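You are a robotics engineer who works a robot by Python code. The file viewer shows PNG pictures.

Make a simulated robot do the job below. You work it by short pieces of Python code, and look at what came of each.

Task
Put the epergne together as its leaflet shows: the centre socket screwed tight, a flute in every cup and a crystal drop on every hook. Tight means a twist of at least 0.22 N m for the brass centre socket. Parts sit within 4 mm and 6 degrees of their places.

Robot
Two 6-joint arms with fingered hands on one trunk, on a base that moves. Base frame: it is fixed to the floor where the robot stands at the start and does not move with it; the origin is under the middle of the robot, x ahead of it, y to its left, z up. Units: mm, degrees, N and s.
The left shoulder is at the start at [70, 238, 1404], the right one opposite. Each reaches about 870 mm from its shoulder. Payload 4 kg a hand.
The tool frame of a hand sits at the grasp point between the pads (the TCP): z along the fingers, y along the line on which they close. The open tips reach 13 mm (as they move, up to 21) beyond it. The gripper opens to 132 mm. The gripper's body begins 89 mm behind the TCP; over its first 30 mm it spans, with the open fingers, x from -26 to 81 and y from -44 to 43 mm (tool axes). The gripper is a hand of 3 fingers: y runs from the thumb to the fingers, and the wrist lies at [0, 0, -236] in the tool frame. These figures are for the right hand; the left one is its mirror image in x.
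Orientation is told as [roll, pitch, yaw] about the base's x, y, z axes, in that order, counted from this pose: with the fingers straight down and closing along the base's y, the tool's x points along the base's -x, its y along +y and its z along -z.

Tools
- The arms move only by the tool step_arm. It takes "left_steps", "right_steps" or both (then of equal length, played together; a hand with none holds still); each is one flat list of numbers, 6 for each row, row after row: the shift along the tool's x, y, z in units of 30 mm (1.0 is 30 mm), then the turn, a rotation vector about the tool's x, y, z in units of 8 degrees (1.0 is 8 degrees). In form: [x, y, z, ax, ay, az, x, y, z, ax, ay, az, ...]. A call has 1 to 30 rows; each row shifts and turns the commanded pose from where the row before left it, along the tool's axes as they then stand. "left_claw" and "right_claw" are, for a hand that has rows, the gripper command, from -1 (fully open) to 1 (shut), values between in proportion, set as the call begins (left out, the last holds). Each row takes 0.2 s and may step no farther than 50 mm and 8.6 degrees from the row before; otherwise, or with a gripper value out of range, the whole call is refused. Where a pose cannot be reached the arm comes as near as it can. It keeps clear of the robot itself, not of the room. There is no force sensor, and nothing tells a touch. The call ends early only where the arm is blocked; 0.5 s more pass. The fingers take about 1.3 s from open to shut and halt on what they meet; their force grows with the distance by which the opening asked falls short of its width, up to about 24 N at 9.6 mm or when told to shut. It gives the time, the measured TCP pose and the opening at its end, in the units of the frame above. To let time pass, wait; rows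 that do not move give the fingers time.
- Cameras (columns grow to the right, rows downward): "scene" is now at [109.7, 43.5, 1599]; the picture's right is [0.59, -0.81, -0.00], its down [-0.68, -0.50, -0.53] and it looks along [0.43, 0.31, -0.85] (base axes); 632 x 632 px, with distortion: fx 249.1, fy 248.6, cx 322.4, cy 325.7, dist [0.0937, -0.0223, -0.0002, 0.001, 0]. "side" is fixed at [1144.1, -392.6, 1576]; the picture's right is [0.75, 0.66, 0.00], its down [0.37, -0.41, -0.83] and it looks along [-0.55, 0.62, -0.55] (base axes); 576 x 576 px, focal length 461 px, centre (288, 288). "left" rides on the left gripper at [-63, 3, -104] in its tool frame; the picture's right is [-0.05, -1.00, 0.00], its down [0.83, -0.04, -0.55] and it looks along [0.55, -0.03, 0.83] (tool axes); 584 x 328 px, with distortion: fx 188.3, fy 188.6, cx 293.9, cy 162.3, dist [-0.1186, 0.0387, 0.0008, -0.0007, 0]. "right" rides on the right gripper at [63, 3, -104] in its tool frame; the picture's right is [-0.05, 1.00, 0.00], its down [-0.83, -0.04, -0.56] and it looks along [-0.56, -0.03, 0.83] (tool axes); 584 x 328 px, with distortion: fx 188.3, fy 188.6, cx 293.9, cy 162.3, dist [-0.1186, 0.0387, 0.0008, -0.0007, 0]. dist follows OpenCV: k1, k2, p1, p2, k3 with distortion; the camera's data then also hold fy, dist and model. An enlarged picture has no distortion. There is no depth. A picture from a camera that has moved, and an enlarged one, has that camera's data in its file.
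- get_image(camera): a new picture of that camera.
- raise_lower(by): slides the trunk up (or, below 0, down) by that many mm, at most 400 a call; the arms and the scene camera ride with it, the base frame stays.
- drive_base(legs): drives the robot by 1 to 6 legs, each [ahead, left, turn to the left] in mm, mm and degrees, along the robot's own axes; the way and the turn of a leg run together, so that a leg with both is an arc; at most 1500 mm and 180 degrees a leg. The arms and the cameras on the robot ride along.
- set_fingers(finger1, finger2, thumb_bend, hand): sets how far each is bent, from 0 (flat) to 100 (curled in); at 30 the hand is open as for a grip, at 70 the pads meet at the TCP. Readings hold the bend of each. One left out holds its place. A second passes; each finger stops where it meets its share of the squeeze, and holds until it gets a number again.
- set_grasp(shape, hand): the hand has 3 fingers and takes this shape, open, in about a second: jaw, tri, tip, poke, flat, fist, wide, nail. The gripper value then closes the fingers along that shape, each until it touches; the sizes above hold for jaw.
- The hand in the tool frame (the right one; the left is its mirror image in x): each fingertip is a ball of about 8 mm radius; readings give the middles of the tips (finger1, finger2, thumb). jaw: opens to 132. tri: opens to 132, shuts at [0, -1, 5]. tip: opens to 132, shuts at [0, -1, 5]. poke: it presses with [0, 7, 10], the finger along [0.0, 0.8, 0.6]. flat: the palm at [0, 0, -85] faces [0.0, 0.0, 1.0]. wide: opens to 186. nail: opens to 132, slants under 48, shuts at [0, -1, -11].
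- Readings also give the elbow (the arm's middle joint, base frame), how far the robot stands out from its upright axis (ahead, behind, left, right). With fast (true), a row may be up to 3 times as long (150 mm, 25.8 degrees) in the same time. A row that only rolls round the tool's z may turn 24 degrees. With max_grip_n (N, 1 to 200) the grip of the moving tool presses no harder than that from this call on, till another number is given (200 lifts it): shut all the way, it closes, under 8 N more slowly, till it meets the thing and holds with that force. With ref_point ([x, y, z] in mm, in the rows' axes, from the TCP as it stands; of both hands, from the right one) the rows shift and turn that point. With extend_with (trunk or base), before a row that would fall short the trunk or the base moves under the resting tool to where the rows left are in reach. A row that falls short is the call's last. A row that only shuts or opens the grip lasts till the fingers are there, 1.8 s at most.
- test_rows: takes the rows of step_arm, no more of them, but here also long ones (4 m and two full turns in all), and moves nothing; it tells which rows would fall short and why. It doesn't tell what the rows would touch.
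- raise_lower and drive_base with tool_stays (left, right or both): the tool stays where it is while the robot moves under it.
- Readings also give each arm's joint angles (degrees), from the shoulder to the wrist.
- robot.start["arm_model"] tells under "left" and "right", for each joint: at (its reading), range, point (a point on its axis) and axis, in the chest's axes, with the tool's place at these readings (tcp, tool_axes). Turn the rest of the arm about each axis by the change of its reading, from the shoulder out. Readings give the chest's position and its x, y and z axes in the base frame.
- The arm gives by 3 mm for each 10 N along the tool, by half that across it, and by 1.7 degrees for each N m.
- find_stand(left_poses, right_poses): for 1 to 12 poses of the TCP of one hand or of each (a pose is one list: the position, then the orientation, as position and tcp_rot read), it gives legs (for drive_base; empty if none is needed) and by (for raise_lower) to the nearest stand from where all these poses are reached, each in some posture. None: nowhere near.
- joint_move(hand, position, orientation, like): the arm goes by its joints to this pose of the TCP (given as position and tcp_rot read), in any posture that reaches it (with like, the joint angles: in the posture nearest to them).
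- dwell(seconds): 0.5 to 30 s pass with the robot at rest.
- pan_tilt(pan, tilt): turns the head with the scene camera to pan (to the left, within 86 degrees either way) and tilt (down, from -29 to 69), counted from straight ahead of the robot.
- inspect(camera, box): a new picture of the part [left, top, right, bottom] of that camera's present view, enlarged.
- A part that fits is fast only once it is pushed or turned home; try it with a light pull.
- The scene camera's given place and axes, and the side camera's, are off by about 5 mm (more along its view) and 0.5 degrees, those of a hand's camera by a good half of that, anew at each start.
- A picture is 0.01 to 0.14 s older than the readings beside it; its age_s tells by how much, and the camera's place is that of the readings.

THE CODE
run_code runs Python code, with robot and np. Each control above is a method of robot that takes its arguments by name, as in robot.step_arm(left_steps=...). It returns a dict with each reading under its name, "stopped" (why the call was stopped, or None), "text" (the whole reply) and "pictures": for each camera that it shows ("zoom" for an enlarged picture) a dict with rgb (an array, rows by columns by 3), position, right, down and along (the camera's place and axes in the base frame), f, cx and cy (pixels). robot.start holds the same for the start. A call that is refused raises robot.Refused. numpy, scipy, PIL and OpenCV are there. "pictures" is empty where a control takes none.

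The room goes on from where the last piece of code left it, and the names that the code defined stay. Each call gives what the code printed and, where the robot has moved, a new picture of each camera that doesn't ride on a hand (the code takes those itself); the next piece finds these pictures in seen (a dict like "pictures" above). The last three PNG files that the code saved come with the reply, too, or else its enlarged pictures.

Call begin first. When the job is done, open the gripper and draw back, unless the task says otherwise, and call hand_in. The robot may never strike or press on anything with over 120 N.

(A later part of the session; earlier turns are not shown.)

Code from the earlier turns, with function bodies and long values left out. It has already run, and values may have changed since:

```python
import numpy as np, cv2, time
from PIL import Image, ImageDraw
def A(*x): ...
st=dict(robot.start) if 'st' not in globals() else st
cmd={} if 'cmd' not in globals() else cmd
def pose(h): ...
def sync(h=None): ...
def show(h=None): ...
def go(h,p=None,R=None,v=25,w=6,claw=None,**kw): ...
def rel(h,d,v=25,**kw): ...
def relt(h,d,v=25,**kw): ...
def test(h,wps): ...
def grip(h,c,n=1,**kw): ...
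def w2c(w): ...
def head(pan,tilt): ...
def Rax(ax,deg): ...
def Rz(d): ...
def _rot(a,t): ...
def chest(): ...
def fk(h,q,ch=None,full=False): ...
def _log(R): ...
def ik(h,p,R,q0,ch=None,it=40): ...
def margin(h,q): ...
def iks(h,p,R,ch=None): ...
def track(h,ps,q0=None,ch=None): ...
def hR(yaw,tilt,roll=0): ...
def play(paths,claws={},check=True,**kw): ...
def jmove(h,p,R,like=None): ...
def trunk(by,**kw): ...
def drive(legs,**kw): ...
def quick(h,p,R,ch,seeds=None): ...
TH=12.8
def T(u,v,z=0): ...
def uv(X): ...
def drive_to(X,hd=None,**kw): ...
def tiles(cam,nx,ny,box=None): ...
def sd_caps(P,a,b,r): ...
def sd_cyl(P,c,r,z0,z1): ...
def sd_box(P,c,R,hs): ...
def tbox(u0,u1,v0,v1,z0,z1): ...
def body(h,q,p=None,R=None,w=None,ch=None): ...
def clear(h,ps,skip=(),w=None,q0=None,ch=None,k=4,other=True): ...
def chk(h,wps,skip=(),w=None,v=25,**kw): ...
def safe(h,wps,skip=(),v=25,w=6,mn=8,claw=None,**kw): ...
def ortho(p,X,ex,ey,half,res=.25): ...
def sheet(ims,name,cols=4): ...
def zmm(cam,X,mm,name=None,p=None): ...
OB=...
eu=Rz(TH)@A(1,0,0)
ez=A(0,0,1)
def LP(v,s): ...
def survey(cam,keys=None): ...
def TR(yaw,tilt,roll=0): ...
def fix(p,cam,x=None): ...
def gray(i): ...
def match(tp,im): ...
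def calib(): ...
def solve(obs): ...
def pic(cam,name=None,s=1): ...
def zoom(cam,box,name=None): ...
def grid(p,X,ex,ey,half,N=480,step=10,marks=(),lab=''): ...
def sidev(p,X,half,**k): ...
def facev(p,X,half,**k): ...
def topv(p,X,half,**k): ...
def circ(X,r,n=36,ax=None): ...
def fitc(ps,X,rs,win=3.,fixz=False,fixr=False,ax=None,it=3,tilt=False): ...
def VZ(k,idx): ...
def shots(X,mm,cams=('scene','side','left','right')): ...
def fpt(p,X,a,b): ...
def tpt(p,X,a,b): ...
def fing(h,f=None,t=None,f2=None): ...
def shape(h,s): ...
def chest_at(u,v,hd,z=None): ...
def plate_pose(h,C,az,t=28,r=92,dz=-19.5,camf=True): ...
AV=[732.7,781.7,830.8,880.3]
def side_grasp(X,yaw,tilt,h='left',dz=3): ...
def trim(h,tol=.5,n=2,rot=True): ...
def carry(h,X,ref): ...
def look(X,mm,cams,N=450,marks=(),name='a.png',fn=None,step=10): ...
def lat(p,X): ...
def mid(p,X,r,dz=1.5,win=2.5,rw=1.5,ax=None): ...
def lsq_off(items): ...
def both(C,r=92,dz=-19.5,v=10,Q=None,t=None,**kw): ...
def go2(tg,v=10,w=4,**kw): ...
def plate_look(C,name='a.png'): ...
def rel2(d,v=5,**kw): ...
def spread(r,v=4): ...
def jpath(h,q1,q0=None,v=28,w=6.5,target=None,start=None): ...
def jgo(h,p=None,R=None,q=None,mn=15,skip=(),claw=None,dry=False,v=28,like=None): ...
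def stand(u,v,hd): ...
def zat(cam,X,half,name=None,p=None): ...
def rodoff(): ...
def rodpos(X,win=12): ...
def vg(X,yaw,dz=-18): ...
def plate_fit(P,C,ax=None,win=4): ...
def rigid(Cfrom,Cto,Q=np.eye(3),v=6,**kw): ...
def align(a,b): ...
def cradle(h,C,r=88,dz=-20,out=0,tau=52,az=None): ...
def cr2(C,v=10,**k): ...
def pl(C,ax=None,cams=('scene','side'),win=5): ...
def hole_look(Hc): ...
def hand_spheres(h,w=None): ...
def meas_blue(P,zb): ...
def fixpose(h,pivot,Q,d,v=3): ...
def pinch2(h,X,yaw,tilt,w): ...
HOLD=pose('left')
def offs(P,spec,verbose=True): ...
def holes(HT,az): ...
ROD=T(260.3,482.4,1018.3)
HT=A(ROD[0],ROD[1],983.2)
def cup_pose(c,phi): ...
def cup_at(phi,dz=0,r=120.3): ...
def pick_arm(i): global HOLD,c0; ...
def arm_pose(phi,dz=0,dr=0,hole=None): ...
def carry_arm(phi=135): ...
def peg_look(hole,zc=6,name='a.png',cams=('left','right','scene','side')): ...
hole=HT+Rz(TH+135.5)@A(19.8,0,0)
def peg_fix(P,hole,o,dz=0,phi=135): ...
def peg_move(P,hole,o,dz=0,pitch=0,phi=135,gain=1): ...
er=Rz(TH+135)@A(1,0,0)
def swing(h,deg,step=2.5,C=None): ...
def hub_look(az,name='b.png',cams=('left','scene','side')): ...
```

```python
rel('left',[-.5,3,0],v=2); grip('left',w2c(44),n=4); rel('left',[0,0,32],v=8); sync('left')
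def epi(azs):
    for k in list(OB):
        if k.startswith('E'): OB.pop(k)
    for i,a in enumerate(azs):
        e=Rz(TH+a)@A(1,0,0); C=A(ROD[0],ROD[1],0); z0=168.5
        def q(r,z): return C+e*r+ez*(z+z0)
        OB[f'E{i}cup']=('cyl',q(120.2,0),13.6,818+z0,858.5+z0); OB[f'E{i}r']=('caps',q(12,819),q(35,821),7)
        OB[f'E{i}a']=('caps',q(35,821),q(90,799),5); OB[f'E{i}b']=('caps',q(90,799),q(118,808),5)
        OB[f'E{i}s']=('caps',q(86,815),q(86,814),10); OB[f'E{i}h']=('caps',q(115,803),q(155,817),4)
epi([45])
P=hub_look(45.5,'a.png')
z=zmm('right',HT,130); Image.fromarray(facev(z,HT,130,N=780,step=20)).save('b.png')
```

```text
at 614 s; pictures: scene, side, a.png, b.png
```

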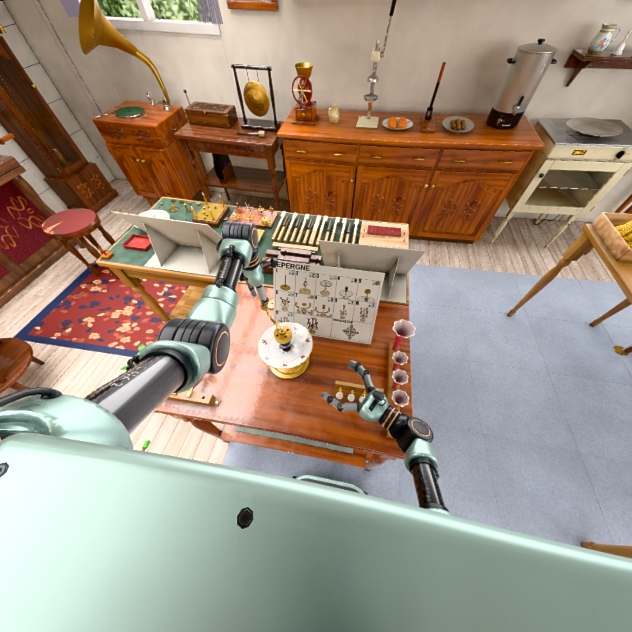

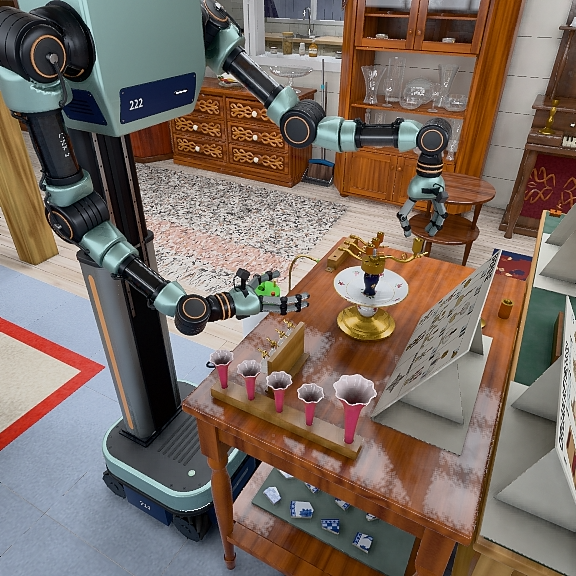

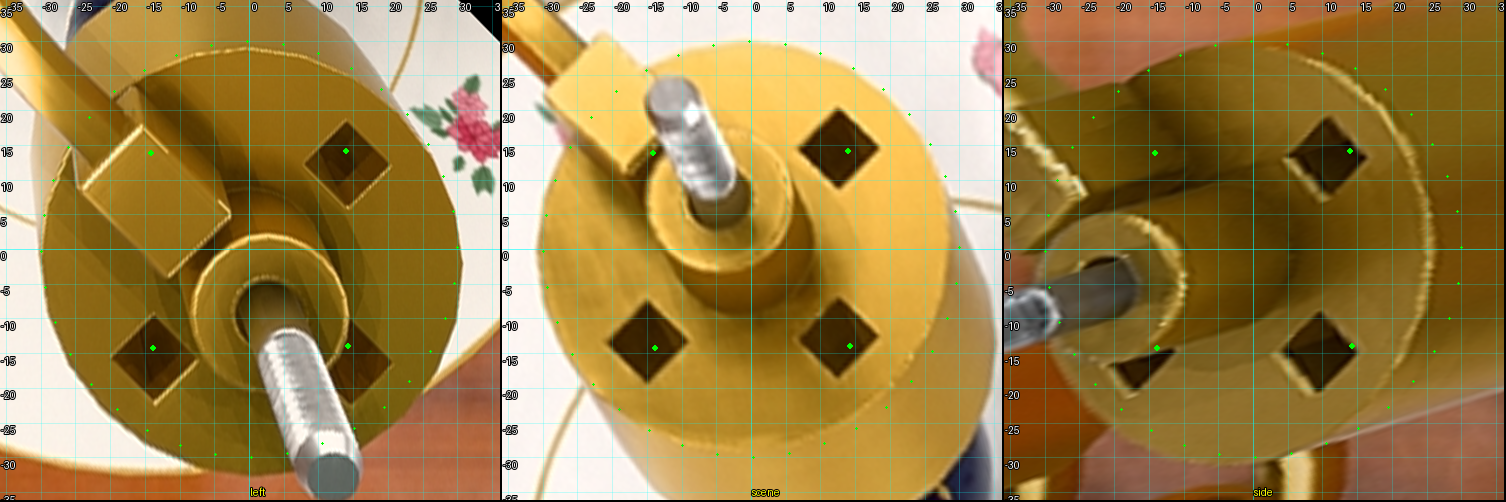

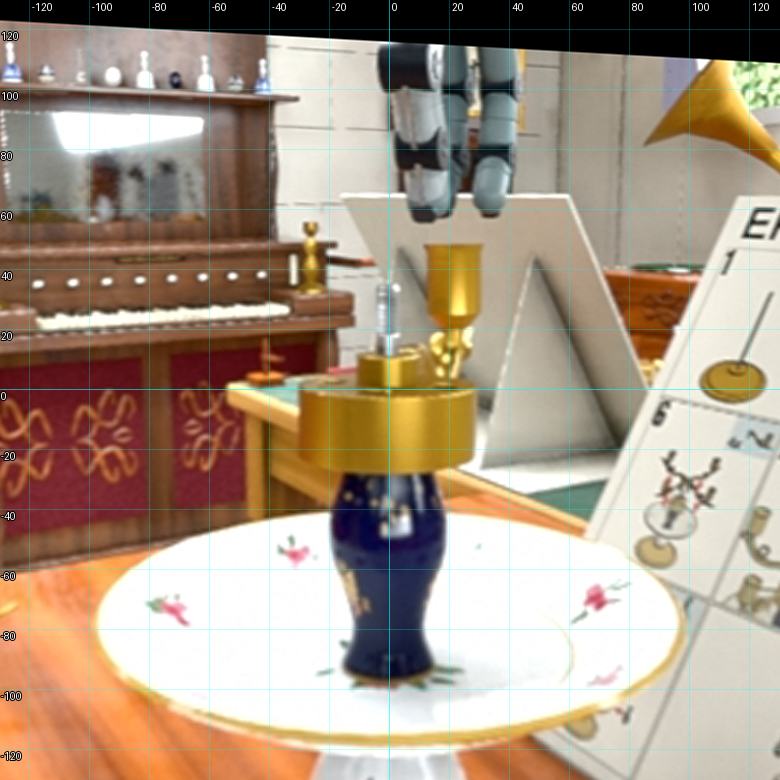

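```python
import inspect as _i
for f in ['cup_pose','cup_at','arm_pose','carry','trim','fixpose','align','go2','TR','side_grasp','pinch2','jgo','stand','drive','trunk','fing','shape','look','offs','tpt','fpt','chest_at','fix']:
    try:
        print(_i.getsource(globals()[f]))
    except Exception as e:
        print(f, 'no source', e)
show(); print(list(OB))
```

```text
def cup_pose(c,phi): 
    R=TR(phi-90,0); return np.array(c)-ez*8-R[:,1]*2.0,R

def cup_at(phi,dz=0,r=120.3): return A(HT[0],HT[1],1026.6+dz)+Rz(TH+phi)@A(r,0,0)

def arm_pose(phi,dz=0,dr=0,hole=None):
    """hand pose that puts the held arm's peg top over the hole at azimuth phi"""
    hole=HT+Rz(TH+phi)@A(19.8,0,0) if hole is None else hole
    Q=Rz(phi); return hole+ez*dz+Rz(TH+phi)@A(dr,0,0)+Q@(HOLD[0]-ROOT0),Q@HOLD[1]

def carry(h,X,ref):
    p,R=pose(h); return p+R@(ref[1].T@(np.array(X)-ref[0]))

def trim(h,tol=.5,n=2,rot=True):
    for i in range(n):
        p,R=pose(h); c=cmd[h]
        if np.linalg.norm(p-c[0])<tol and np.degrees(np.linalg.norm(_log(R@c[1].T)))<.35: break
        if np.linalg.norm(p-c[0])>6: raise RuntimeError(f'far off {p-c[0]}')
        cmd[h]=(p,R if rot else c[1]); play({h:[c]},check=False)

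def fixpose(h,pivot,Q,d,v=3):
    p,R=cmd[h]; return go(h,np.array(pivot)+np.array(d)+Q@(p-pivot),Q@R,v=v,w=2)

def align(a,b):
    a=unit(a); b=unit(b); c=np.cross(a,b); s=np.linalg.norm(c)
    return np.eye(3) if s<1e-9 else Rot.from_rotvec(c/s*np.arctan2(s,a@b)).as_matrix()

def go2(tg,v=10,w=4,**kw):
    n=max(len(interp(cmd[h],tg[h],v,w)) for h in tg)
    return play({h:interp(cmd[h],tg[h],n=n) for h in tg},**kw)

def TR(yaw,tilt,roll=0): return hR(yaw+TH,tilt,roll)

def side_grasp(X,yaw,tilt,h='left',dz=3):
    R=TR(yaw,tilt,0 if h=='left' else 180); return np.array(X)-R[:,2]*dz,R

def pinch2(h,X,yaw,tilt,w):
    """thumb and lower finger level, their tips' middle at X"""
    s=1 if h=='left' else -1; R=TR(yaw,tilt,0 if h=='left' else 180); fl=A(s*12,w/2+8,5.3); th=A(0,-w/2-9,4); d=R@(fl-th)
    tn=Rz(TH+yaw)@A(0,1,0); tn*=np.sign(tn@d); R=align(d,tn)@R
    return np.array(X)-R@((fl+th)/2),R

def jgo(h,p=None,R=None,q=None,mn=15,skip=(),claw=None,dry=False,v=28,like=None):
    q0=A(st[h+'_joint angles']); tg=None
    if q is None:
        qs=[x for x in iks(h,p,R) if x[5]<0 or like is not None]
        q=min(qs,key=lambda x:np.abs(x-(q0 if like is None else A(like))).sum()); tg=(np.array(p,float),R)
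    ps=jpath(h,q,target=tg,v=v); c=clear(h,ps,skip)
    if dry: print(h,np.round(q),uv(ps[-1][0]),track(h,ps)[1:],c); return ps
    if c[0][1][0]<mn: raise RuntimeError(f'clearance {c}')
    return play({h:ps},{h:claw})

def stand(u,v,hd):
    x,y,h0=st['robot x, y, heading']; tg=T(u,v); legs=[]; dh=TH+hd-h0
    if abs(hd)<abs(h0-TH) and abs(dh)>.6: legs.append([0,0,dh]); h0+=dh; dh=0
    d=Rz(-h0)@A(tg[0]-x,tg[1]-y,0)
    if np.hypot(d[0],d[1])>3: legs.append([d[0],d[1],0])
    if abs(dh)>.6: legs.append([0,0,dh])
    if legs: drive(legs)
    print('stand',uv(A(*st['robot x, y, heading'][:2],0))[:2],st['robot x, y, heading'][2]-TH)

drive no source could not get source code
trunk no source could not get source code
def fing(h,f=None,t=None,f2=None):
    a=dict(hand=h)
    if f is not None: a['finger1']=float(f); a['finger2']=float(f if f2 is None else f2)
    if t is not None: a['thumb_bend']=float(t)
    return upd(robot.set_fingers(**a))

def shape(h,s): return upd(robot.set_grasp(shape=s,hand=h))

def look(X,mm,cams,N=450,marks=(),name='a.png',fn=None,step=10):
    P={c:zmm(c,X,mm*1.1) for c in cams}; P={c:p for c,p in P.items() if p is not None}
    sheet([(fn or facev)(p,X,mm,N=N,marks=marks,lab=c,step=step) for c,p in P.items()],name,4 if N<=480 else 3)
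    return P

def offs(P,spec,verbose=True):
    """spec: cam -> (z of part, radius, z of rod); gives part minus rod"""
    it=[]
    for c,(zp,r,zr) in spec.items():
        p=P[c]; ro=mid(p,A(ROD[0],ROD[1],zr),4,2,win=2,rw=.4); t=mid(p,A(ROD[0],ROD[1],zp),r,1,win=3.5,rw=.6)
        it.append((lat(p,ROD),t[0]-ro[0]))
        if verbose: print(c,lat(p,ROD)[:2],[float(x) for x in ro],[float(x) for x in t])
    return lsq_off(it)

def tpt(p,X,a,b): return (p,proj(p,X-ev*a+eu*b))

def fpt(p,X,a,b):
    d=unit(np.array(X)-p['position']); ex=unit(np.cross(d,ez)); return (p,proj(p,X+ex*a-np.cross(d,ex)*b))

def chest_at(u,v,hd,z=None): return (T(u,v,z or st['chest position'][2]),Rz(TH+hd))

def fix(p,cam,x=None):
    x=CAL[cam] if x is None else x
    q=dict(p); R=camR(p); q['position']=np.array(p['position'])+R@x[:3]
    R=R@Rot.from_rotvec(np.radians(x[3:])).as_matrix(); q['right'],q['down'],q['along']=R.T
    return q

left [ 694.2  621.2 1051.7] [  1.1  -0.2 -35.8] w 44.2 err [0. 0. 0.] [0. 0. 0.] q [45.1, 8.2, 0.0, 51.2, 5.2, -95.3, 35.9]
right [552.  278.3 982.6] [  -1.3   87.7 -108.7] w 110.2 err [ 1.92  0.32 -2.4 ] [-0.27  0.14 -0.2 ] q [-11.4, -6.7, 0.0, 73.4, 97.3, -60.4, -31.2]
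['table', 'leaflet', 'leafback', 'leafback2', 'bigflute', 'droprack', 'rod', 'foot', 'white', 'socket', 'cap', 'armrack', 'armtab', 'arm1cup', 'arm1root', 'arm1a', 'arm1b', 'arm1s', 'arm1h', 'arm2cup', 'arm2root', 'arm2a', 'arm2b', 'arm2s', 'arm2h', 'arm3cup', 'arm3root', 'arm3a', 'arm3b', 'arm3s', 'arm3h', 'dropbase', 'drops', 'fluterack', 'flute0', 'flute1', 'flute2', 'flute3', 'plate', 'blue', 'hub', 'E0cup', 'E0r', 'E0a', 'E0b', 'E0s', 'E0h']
at 614 s; pictures: none, as the robot has not moved
```

```python
for i in (1,2,3):
    c0=T(155.7,AV[i],858.2); p,R=cup_pose(c0,0)
    print(i,[q.round() for q in iks('left',p,R)][:3])
c0=T(155.7,AV[1],858.2); p,R=cup_pose(c0,0)
ps=chk('left',[cup_pose(cup_at(60,35,200),45),(A(p[0],p[1],1030),R),(p+ez*90,R),(p+ez*35,R)],w=44)
s=pic('side'); sc=pic('scene')
sheet([s['rgb'],sc['rgb']],'a.png',2)
```

```text
1 [array([ 24.,  29.,   0.,  36.,  30., -65., -26.]), array([  24.,   29.,    0.,   36., -150.,   65.,  154.])]
2 []
3 []
left q [ 18.  32.   0.  50.  32. -73. -21.] err 0.2 margin 12.1 jump 14.2 [('E0cup', (15, 'thtip', 0)), ('arm1cup', (20, 'ftip', 24)), ('arm2cup', (31, 'ftip', 24)), ('arm1s', (48, 'thtip', 24))]
at 614 s; pictures: a.png
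```

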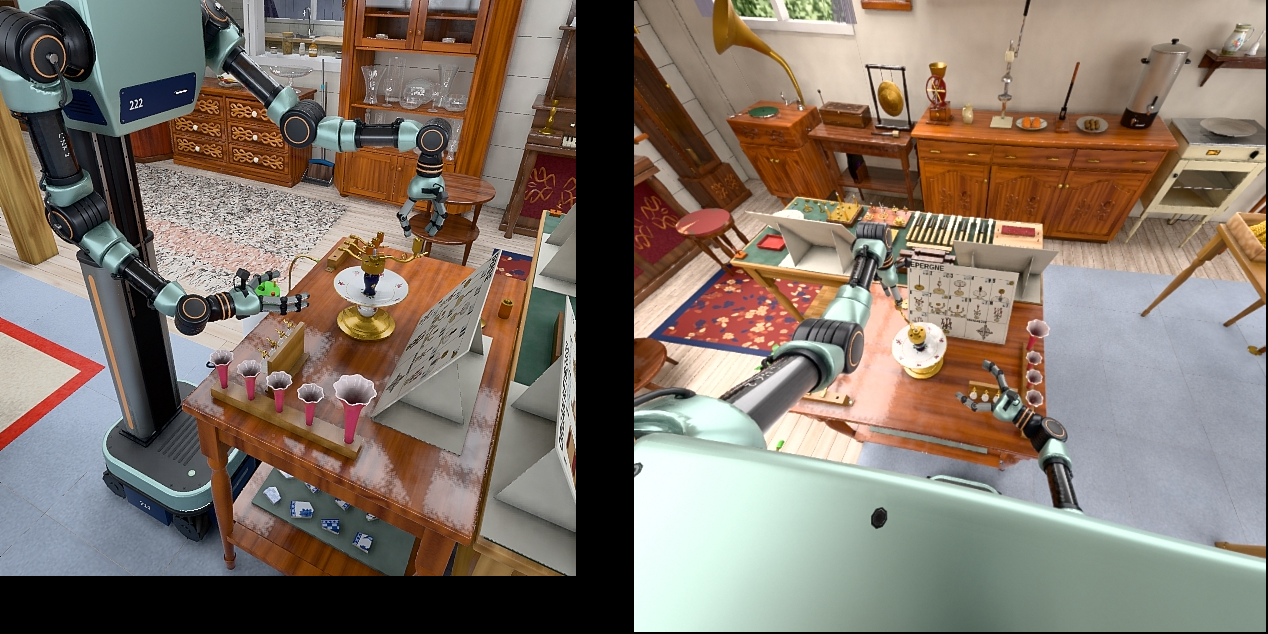

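```python
rel('left',[0,0,8],v=4)
safe('left',[cup_pose(cup_at(60,40,200),45),(A(p[0],p[1],1030),R)],mn=10)
ROOT0=T(55.3,AV[1],814.5)
pick_arm(1)
P=look(carry('left',ROOT0,HOLD)+eu*50,90,['left','scene','side'])
```

```text
cup seen off [-0.17 -0.63  0.  ] (array([13.76,  9.57]), np.float64(1.0))
left [464.7 783.1 849.5] [  0.    0.  -77.3] w 15.6 err [ 0.12  0.22 -0.7 ] [ 0.   0.  -0.1] q [22.1, 29.5, 0.0, 38.3, 29.8, -66.3, -25.5]
[[-11.9, 16.4, 5.0], [12.1, 10.4, 3.8], [-0.7, -15.7, 2.5]]
left [464.6 783.7 856.9] [  0.    0.1 -77.3] w 15.5 err [ 0.02  0.82 -1.3 ] [ 0.1   0.02 -0.1 ] q [20.5, 30.1, 0.0, 41.9, 30.3, -68.2, -24.2]
left [466.3 782.7 884.7] [  0.    0.  -77.3] w 15.9 err [ 1.72 -0.18 -0.5 ] [ 0.   0.  -0.1] q [17.1, 32.1, 0.0, 51.2, 31.9, -73.7, -20.8]
[[-11.9, 16.4, 5.0], [12.1, 10.0, 4.0], [0.2, -14.9, 2.4]]
at 629 s; pictures: scene, side, a.png
```

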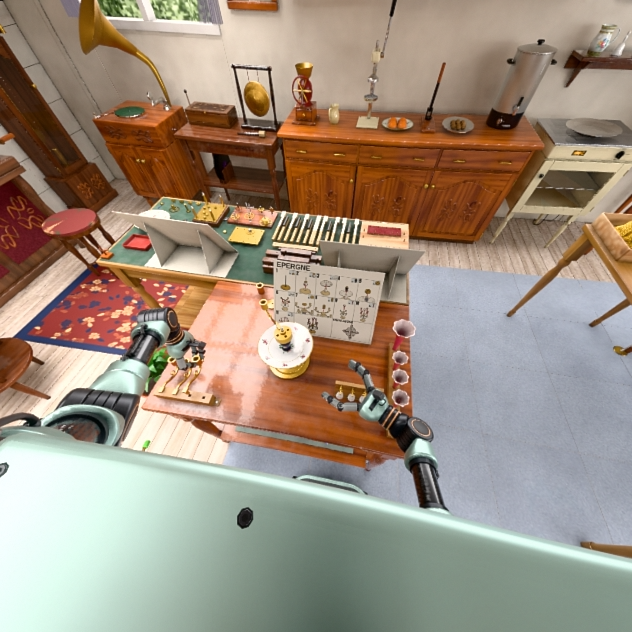

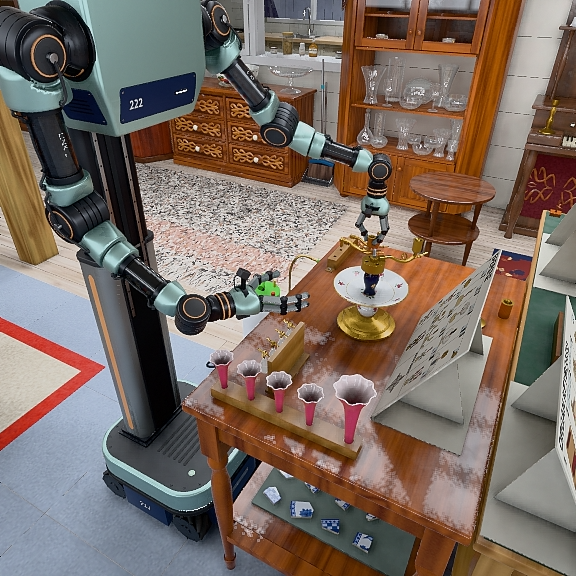

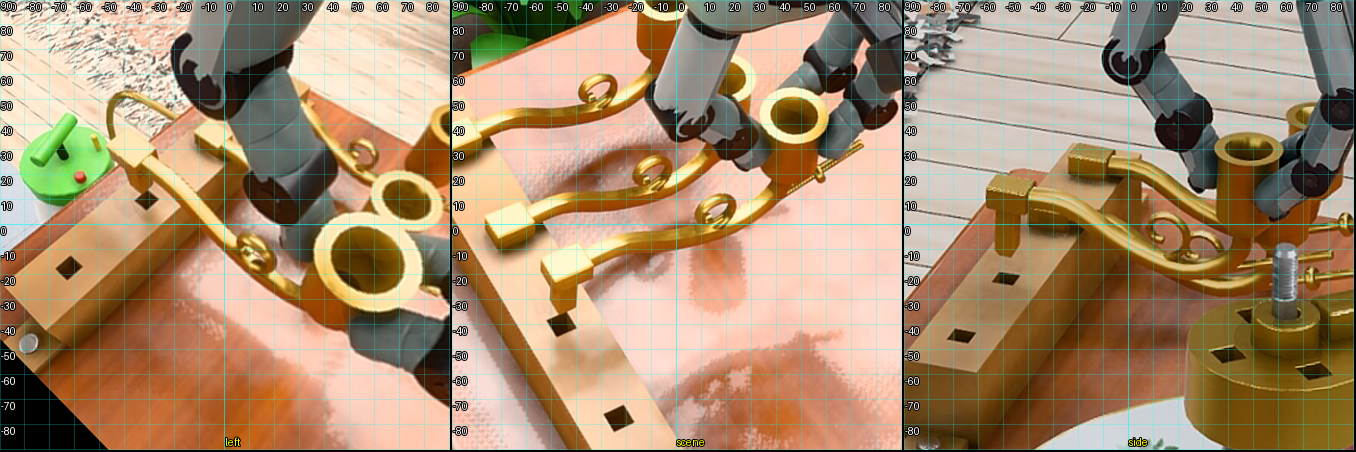

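```python
carry_arm(135)
hole=HT+Rz(TH+135.5)@A(19.8,0,0)
P=peg_look(hole,name='b.png'); print(st['left_fingertips'])
```

```text
left [ 533.3  579.6 1045.3] [-0.4 -0.2 57.9] w 15.0 err [-1.79  1.37  0.1 ] [-0.04 -0.45  0.2 ] q [12.6, 15.0, 0.0, 100.3, 16.0, -112.1, 137.8]
[[-11.9, 16.4, 5.0], [12.1, 10.0, 4.0], [0.2, -14.9, 2.4]]
at 638 s; pictures: scene, side, b.png
```

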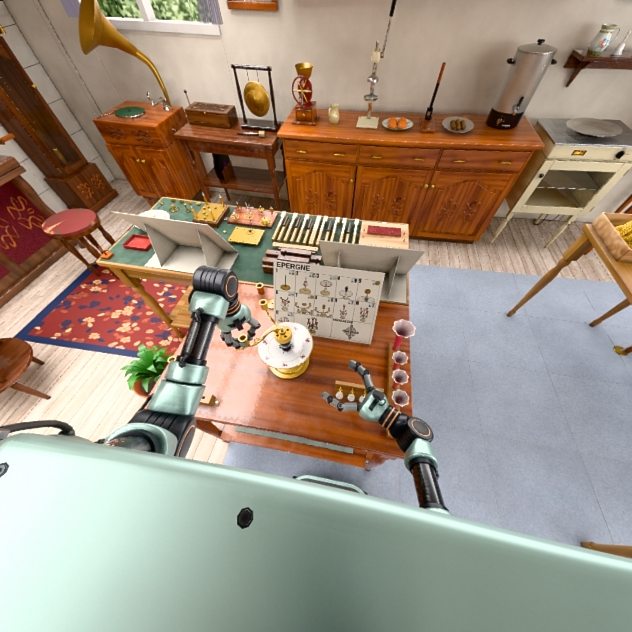

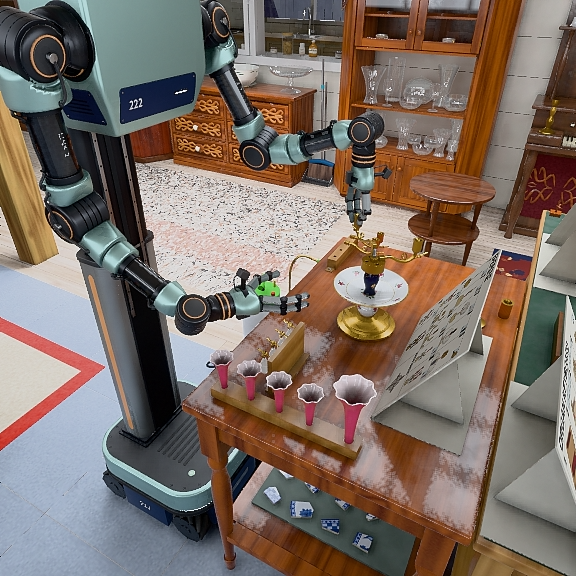

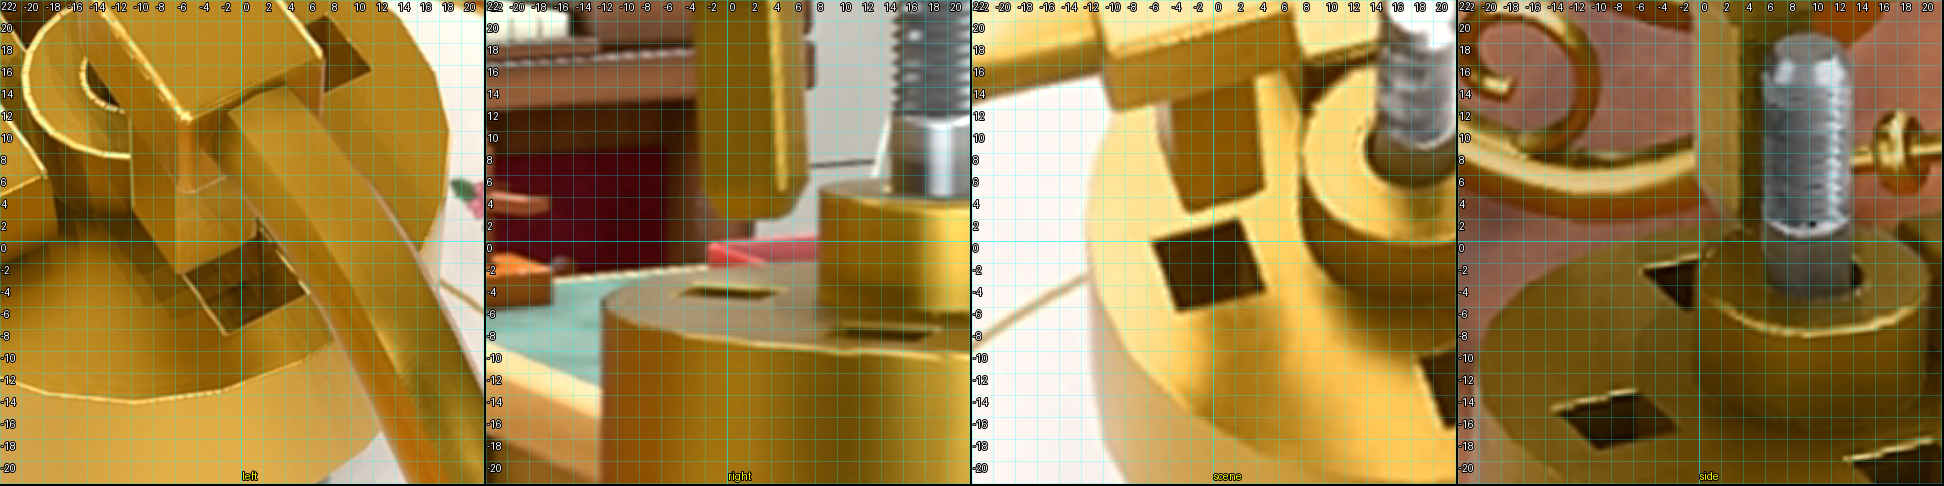

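```python
peg_fix(P,hole,{'left':-4.0,'right':2.1,'scene':0.3,'side':4.3},dz=-3)
P=peg_look(hole,name='b.png')
```

```text
peg-hole radial -1.24 tang -3.97 res [-0.05  0.29 -0.21 -0.22]
left [ 532.1  580.1 1042.9] [-0.2  0.1 56. ] w 15.0 err [-1.82  1.15  0.7 ] [-0.2  -0.11  0.57] q [12.5, 15.0, 0.0, 99.8, 16.0, -111.8, 135.6]
at 639 s; pictures: scene, side, b.png
```

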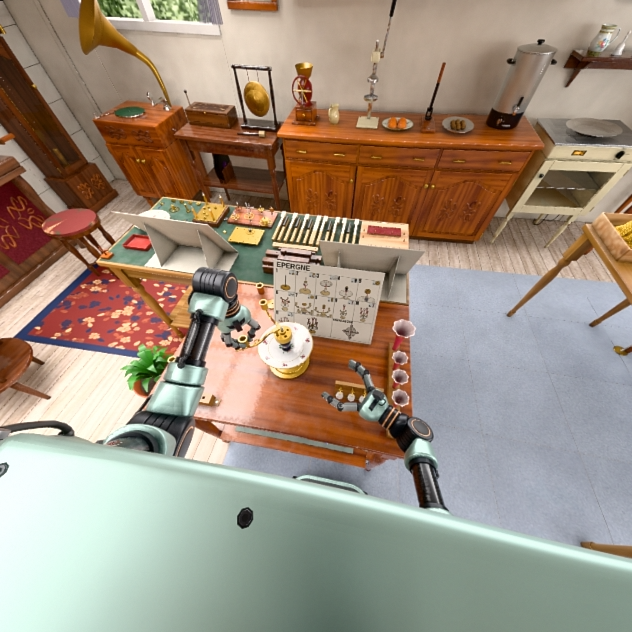

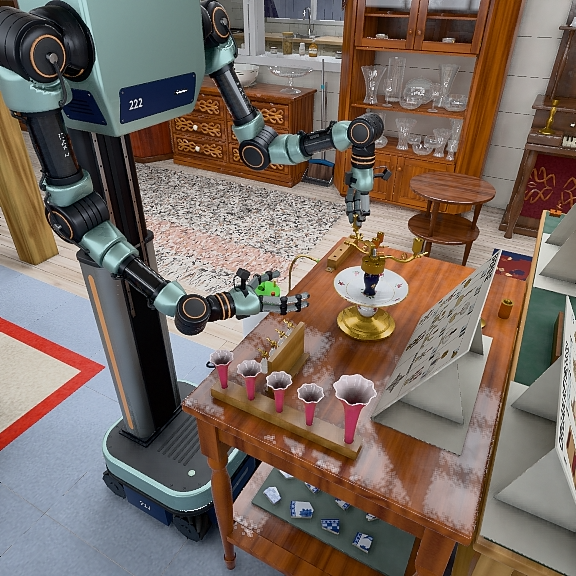

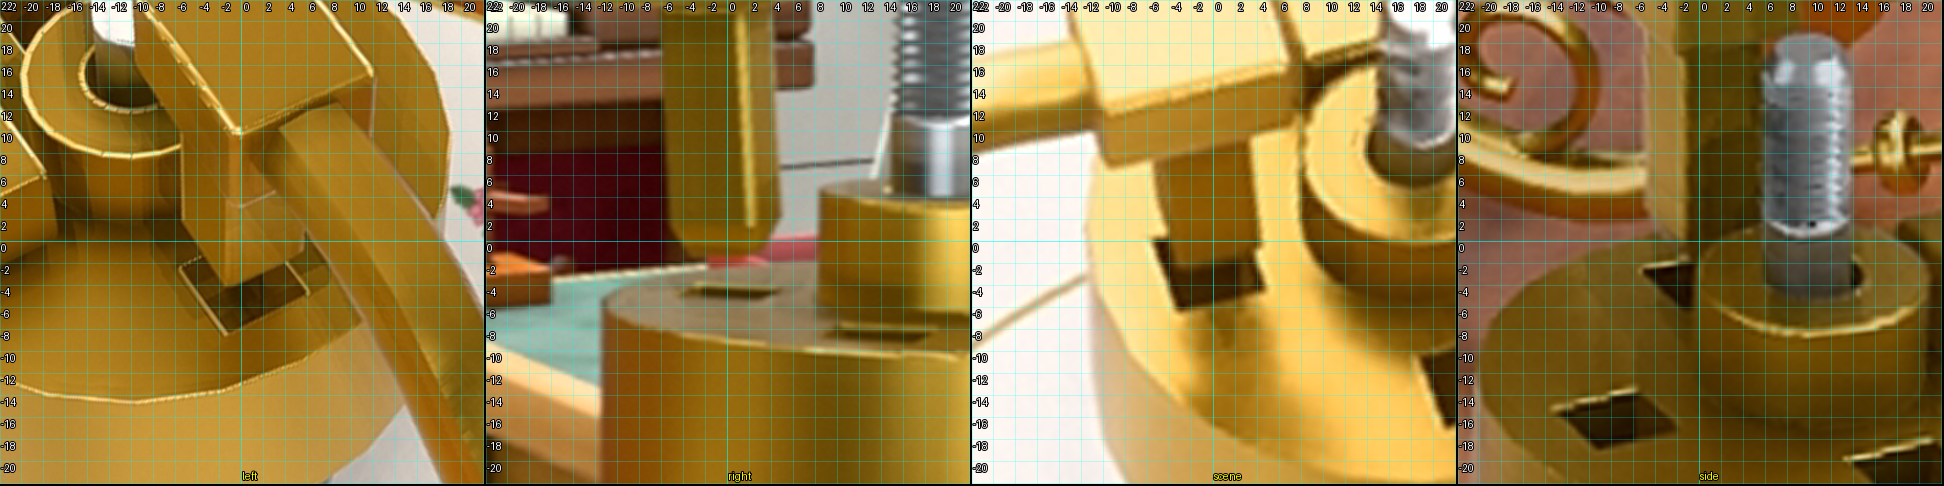

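```python
e135=Rz(TH+135)@A(1,0,0); e225=Rz(TH+225)@A(1,0,0)
L=np.radians(1.6)*e135+np.radians(2.0)*e225
Q=align(ez+L,ez)
d,e=lsq_off([(lat(P[c],hole),v_) for c,v_ in {'left':0.3,'right':-0.5,'scene':-0.1,'side':0.1}.items()]); print(d,e)
fixpose('left',hole+ez*4,Q,-d,v=2); show('left')
P=peg_look(hole,name='b.png')
```

```text
[-0.25  0.13  0.  ] [-0.13  0.22 -0.16 -0.26]
left [ 535.9  580.2 1045. ] [ 1.3  1.8 55.9] w 15.0 err [-0.65  0.55  0.09] [ 0.1  -0.33  0.45] q [14.9, 14.3, 0.0, 97.2, 15.3, -114.0, 134.9]
at 640 s; pictures: scene, side, b.png
```

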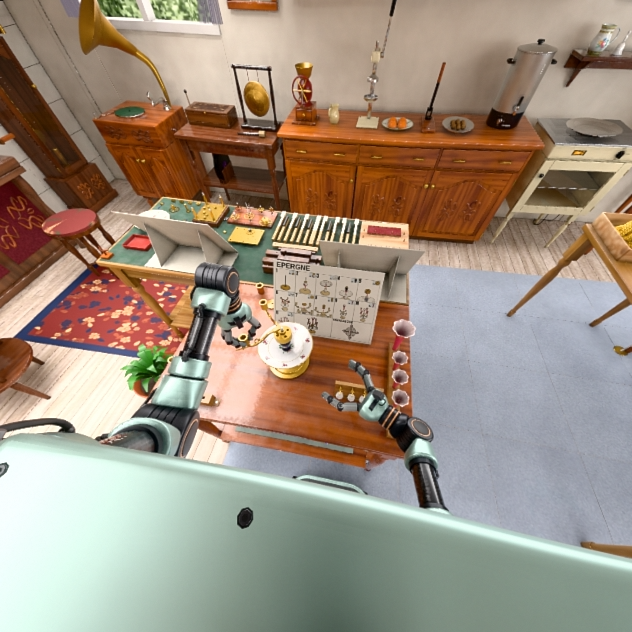

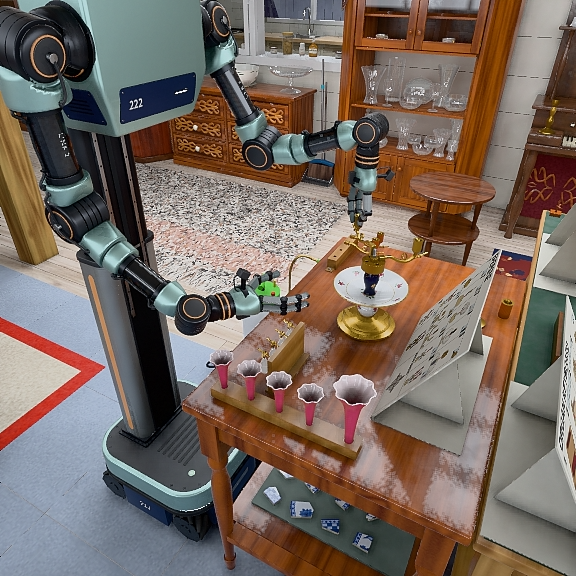

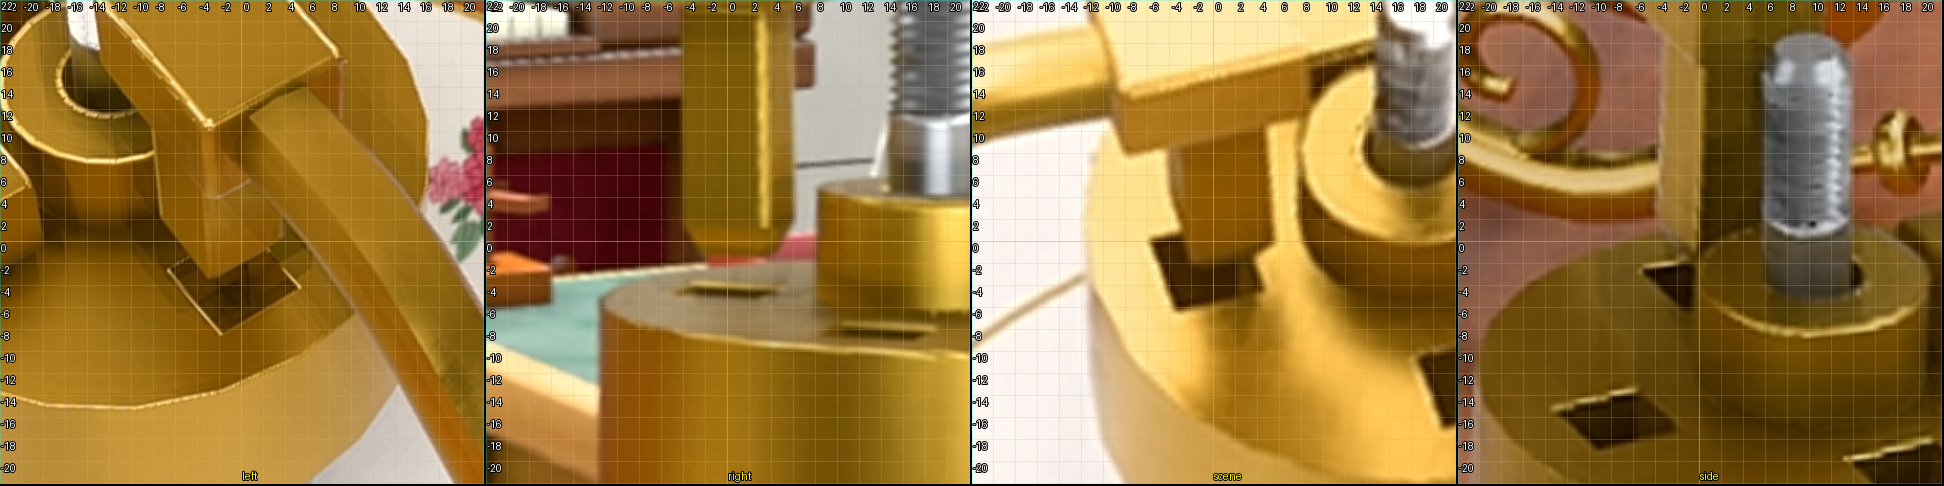

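```python
peg_move(P,hole,{'left':-1.1,'right':1.0,'scene':1.3,'side':1.1},dz=-3,gain=.9)
P=peg_look(hole,name='b.png')
```

```text
peg-hole radial -1.25 tang -0.43 res [ 0.05  0.32 -0.22 -0.14]
left [ 534.4  580.3 1042.3] [ 1.5  2.  56. ] w 15.0 err [-1.    0.38  0.39] [ 0.04 -0.05  0.55] q [14.4, 14.5, 0.0, 97.3, 15.4, -113.7, 134.9]
at 640 s; pictures: scene, side, b.png
```

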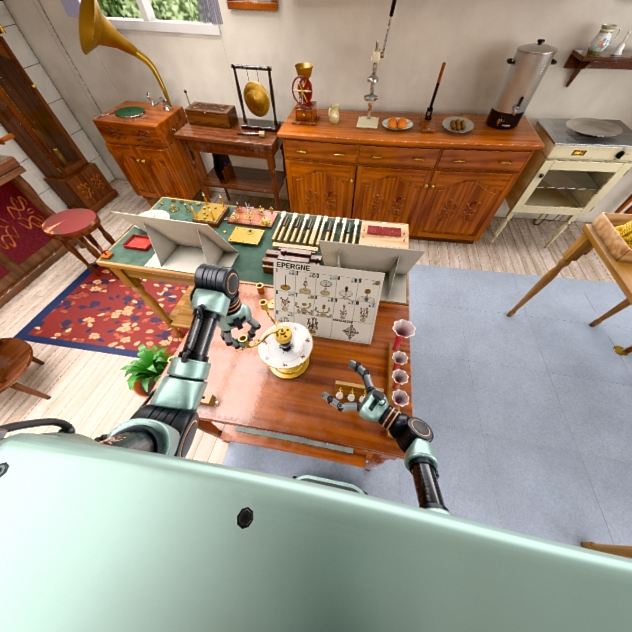

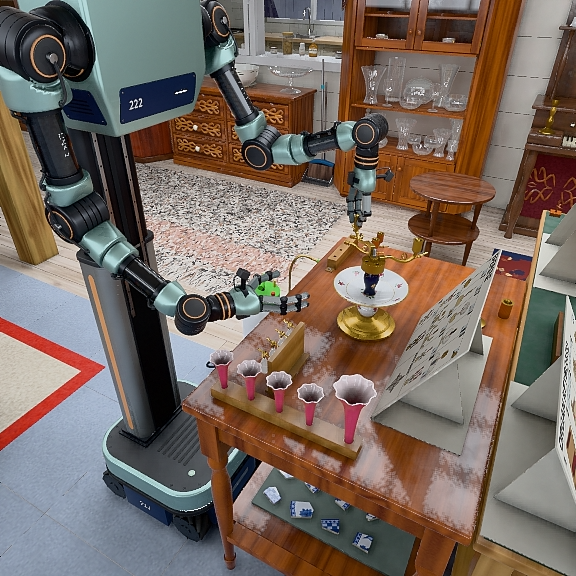

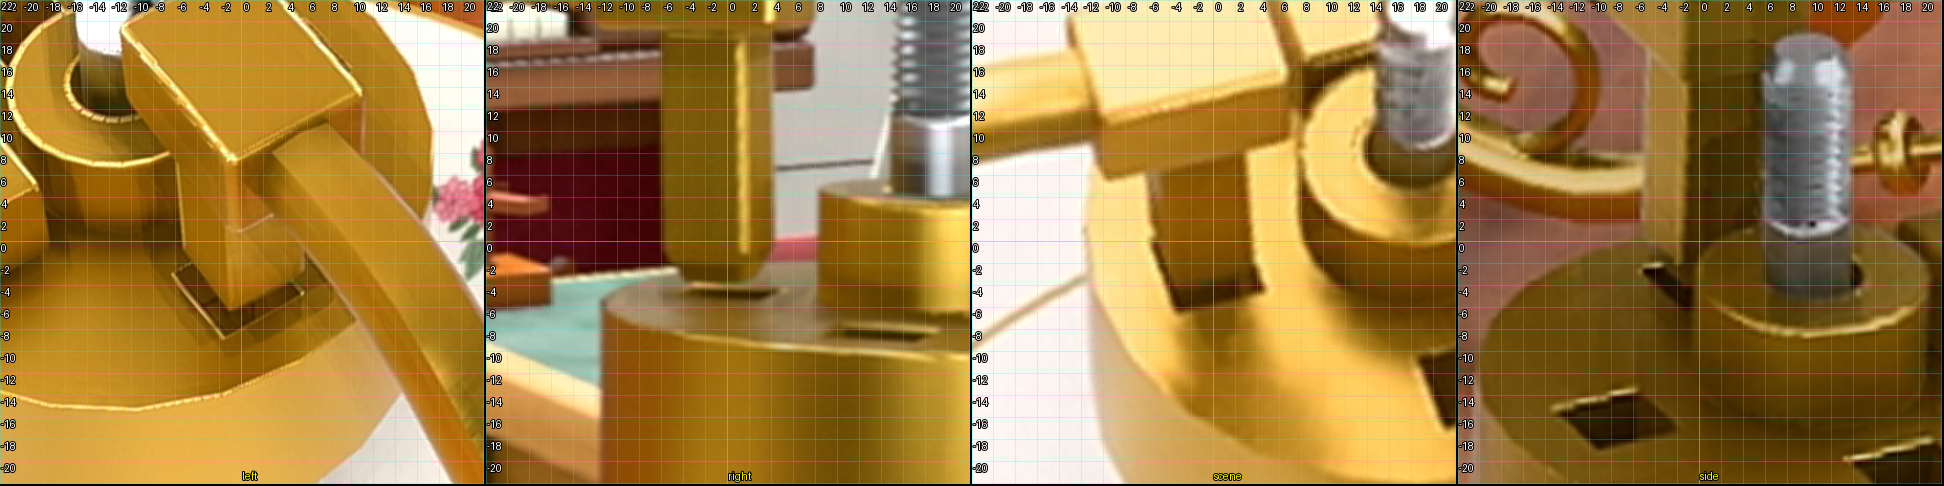

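```python
peg_move(P,hole,{'left':.5,'right':-.9,'scene':-.5,'side':-.1},dz=-9,gain=.6)
P=peg_look(hole,name='b.png'); print(st['left_fingertips'])
```

```text
peg-hole radial 0.7 tang 0.01 res [-0.11  0.23 -0.17 -0.24]
left [ 534.1  580.2 1034.8] [ 1.4  1.8 55.9] w 14.9 err [-1.66  0.5   1.89] [ 0.15 -0.24  0.45] q [14.0, 14.1, 0.0, 96.2, 15.0, -112.2, 134.5]
[[-12.0, 15.0, 4.9], [12.5, 10.1, 5.0], [0.2, -14.9, 2.4]]
at 642 s; pictures: scene, side, b.png
```

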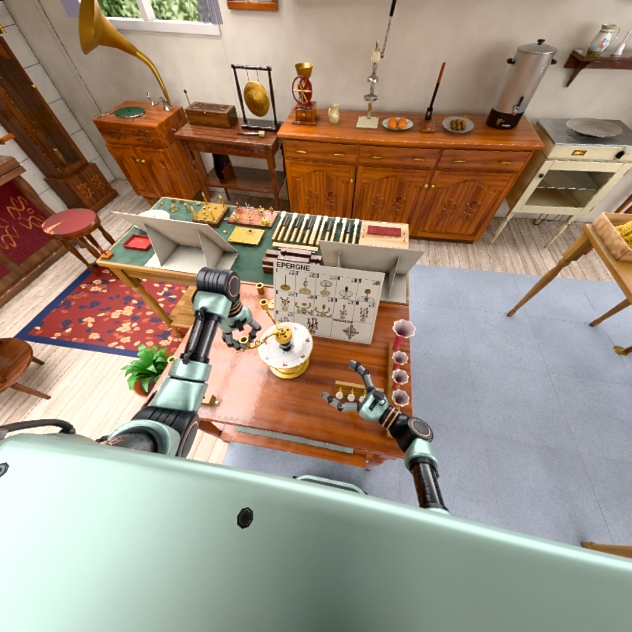

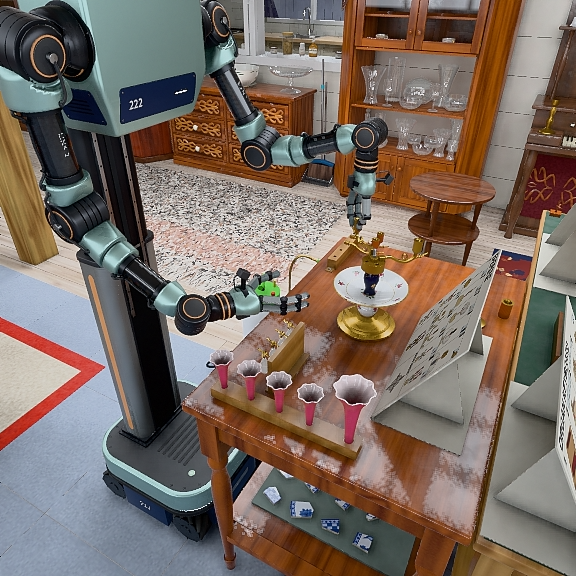

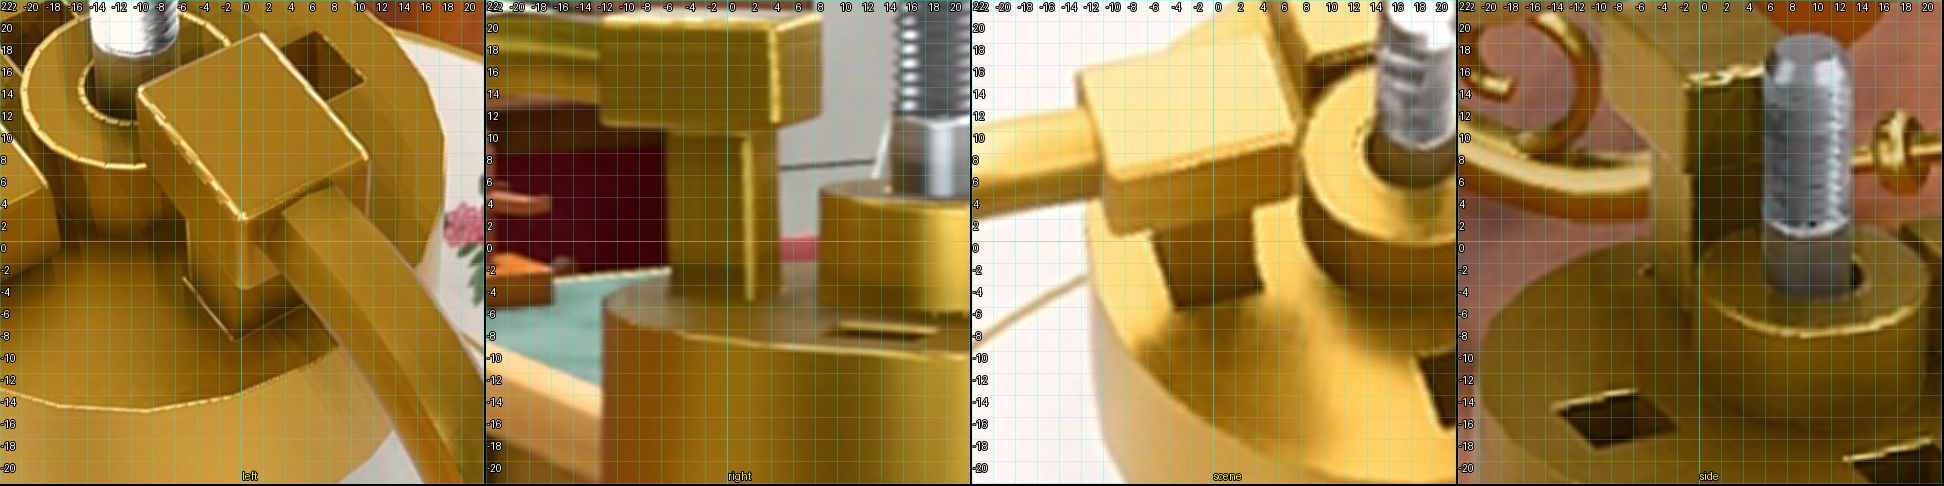

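```python
rel('left',[0,0,-15.5],v=2); show('left')
P=peg_look(hole,name='b.png'); print(st['left_fingertips'])
```

```text
left [ 533.6  580.9 1019.5] [ 1.2  1.9 55.9] w 14.8 err [-2.16  1.2   2.09] [-0.04 -0.35  0.46] q [13.4, 13.8, 0.0, 94.2, 14.5, -109.7, 134.0]
[[-11.9, 16.1, 4.6], [12.5, 10.1, 5.0], [0.2, -14.9, 2.4]]
at 644 s; pictures: scene, side, b.png
```

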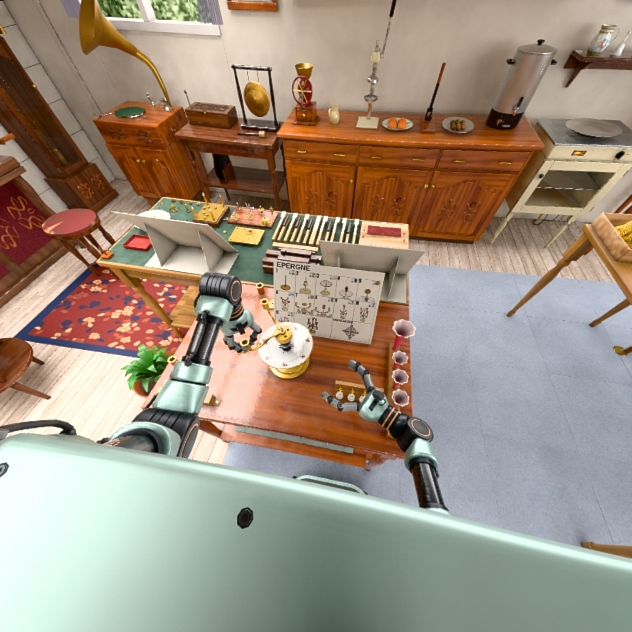

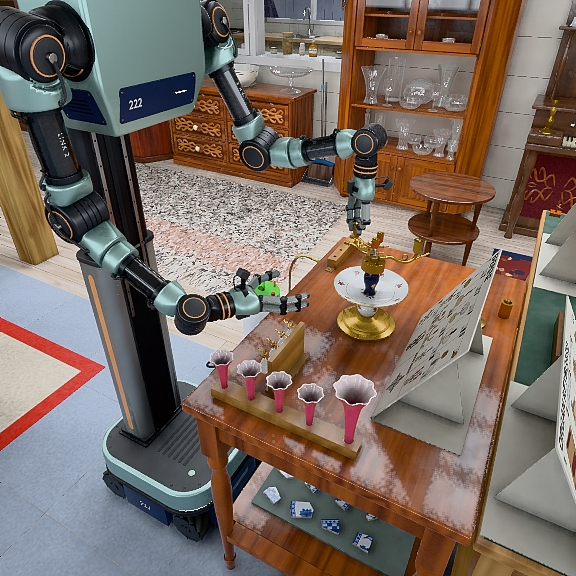

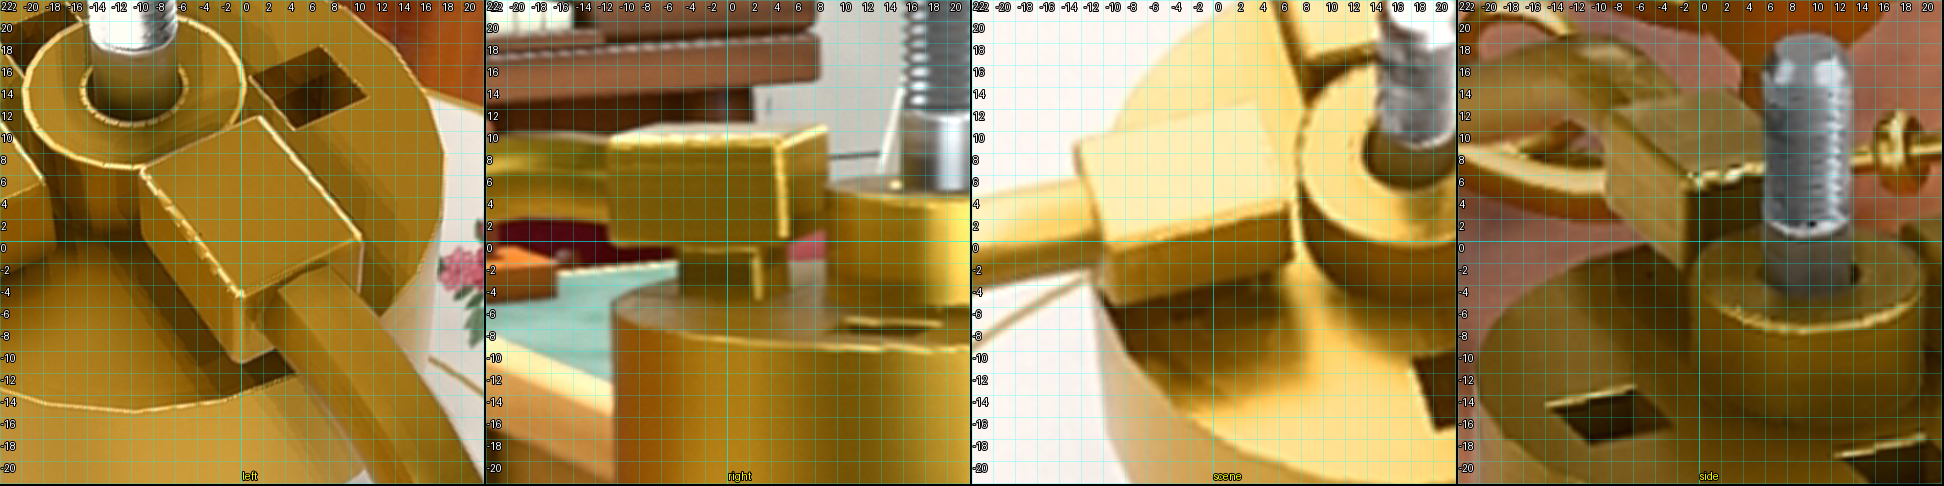

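```python
et=np.cross(ez,e135)
# rotate about the cup: the root (inward) goes down
Q=Rax(et,-3.0); print(Q@(-e135*100))
fixpose('left',cmd['left'][0],Q,A(0,0,0),v=1); show('left')
P=peg_look(hole,name='b.png'); print(st['left_fingertips'])
```

```text
[ 84.5  -53.21  -5.23]
left [ 535.5  580.5 1019.7] [ 4.2  2.  55.9] w 15.5 err [-0.26  0.8   2.29] [-0.03 -0.36  0.35] q [14.9, 11.8, 0.0, 92.5, 10.1, -111.6, 132.6]
[[-11.9, 16.1, 4.6], [12.0, 10.0, 4.0], [-0.1, -13.8, 1.7]]
at 645 s; pictures: scene, side, b.png
```

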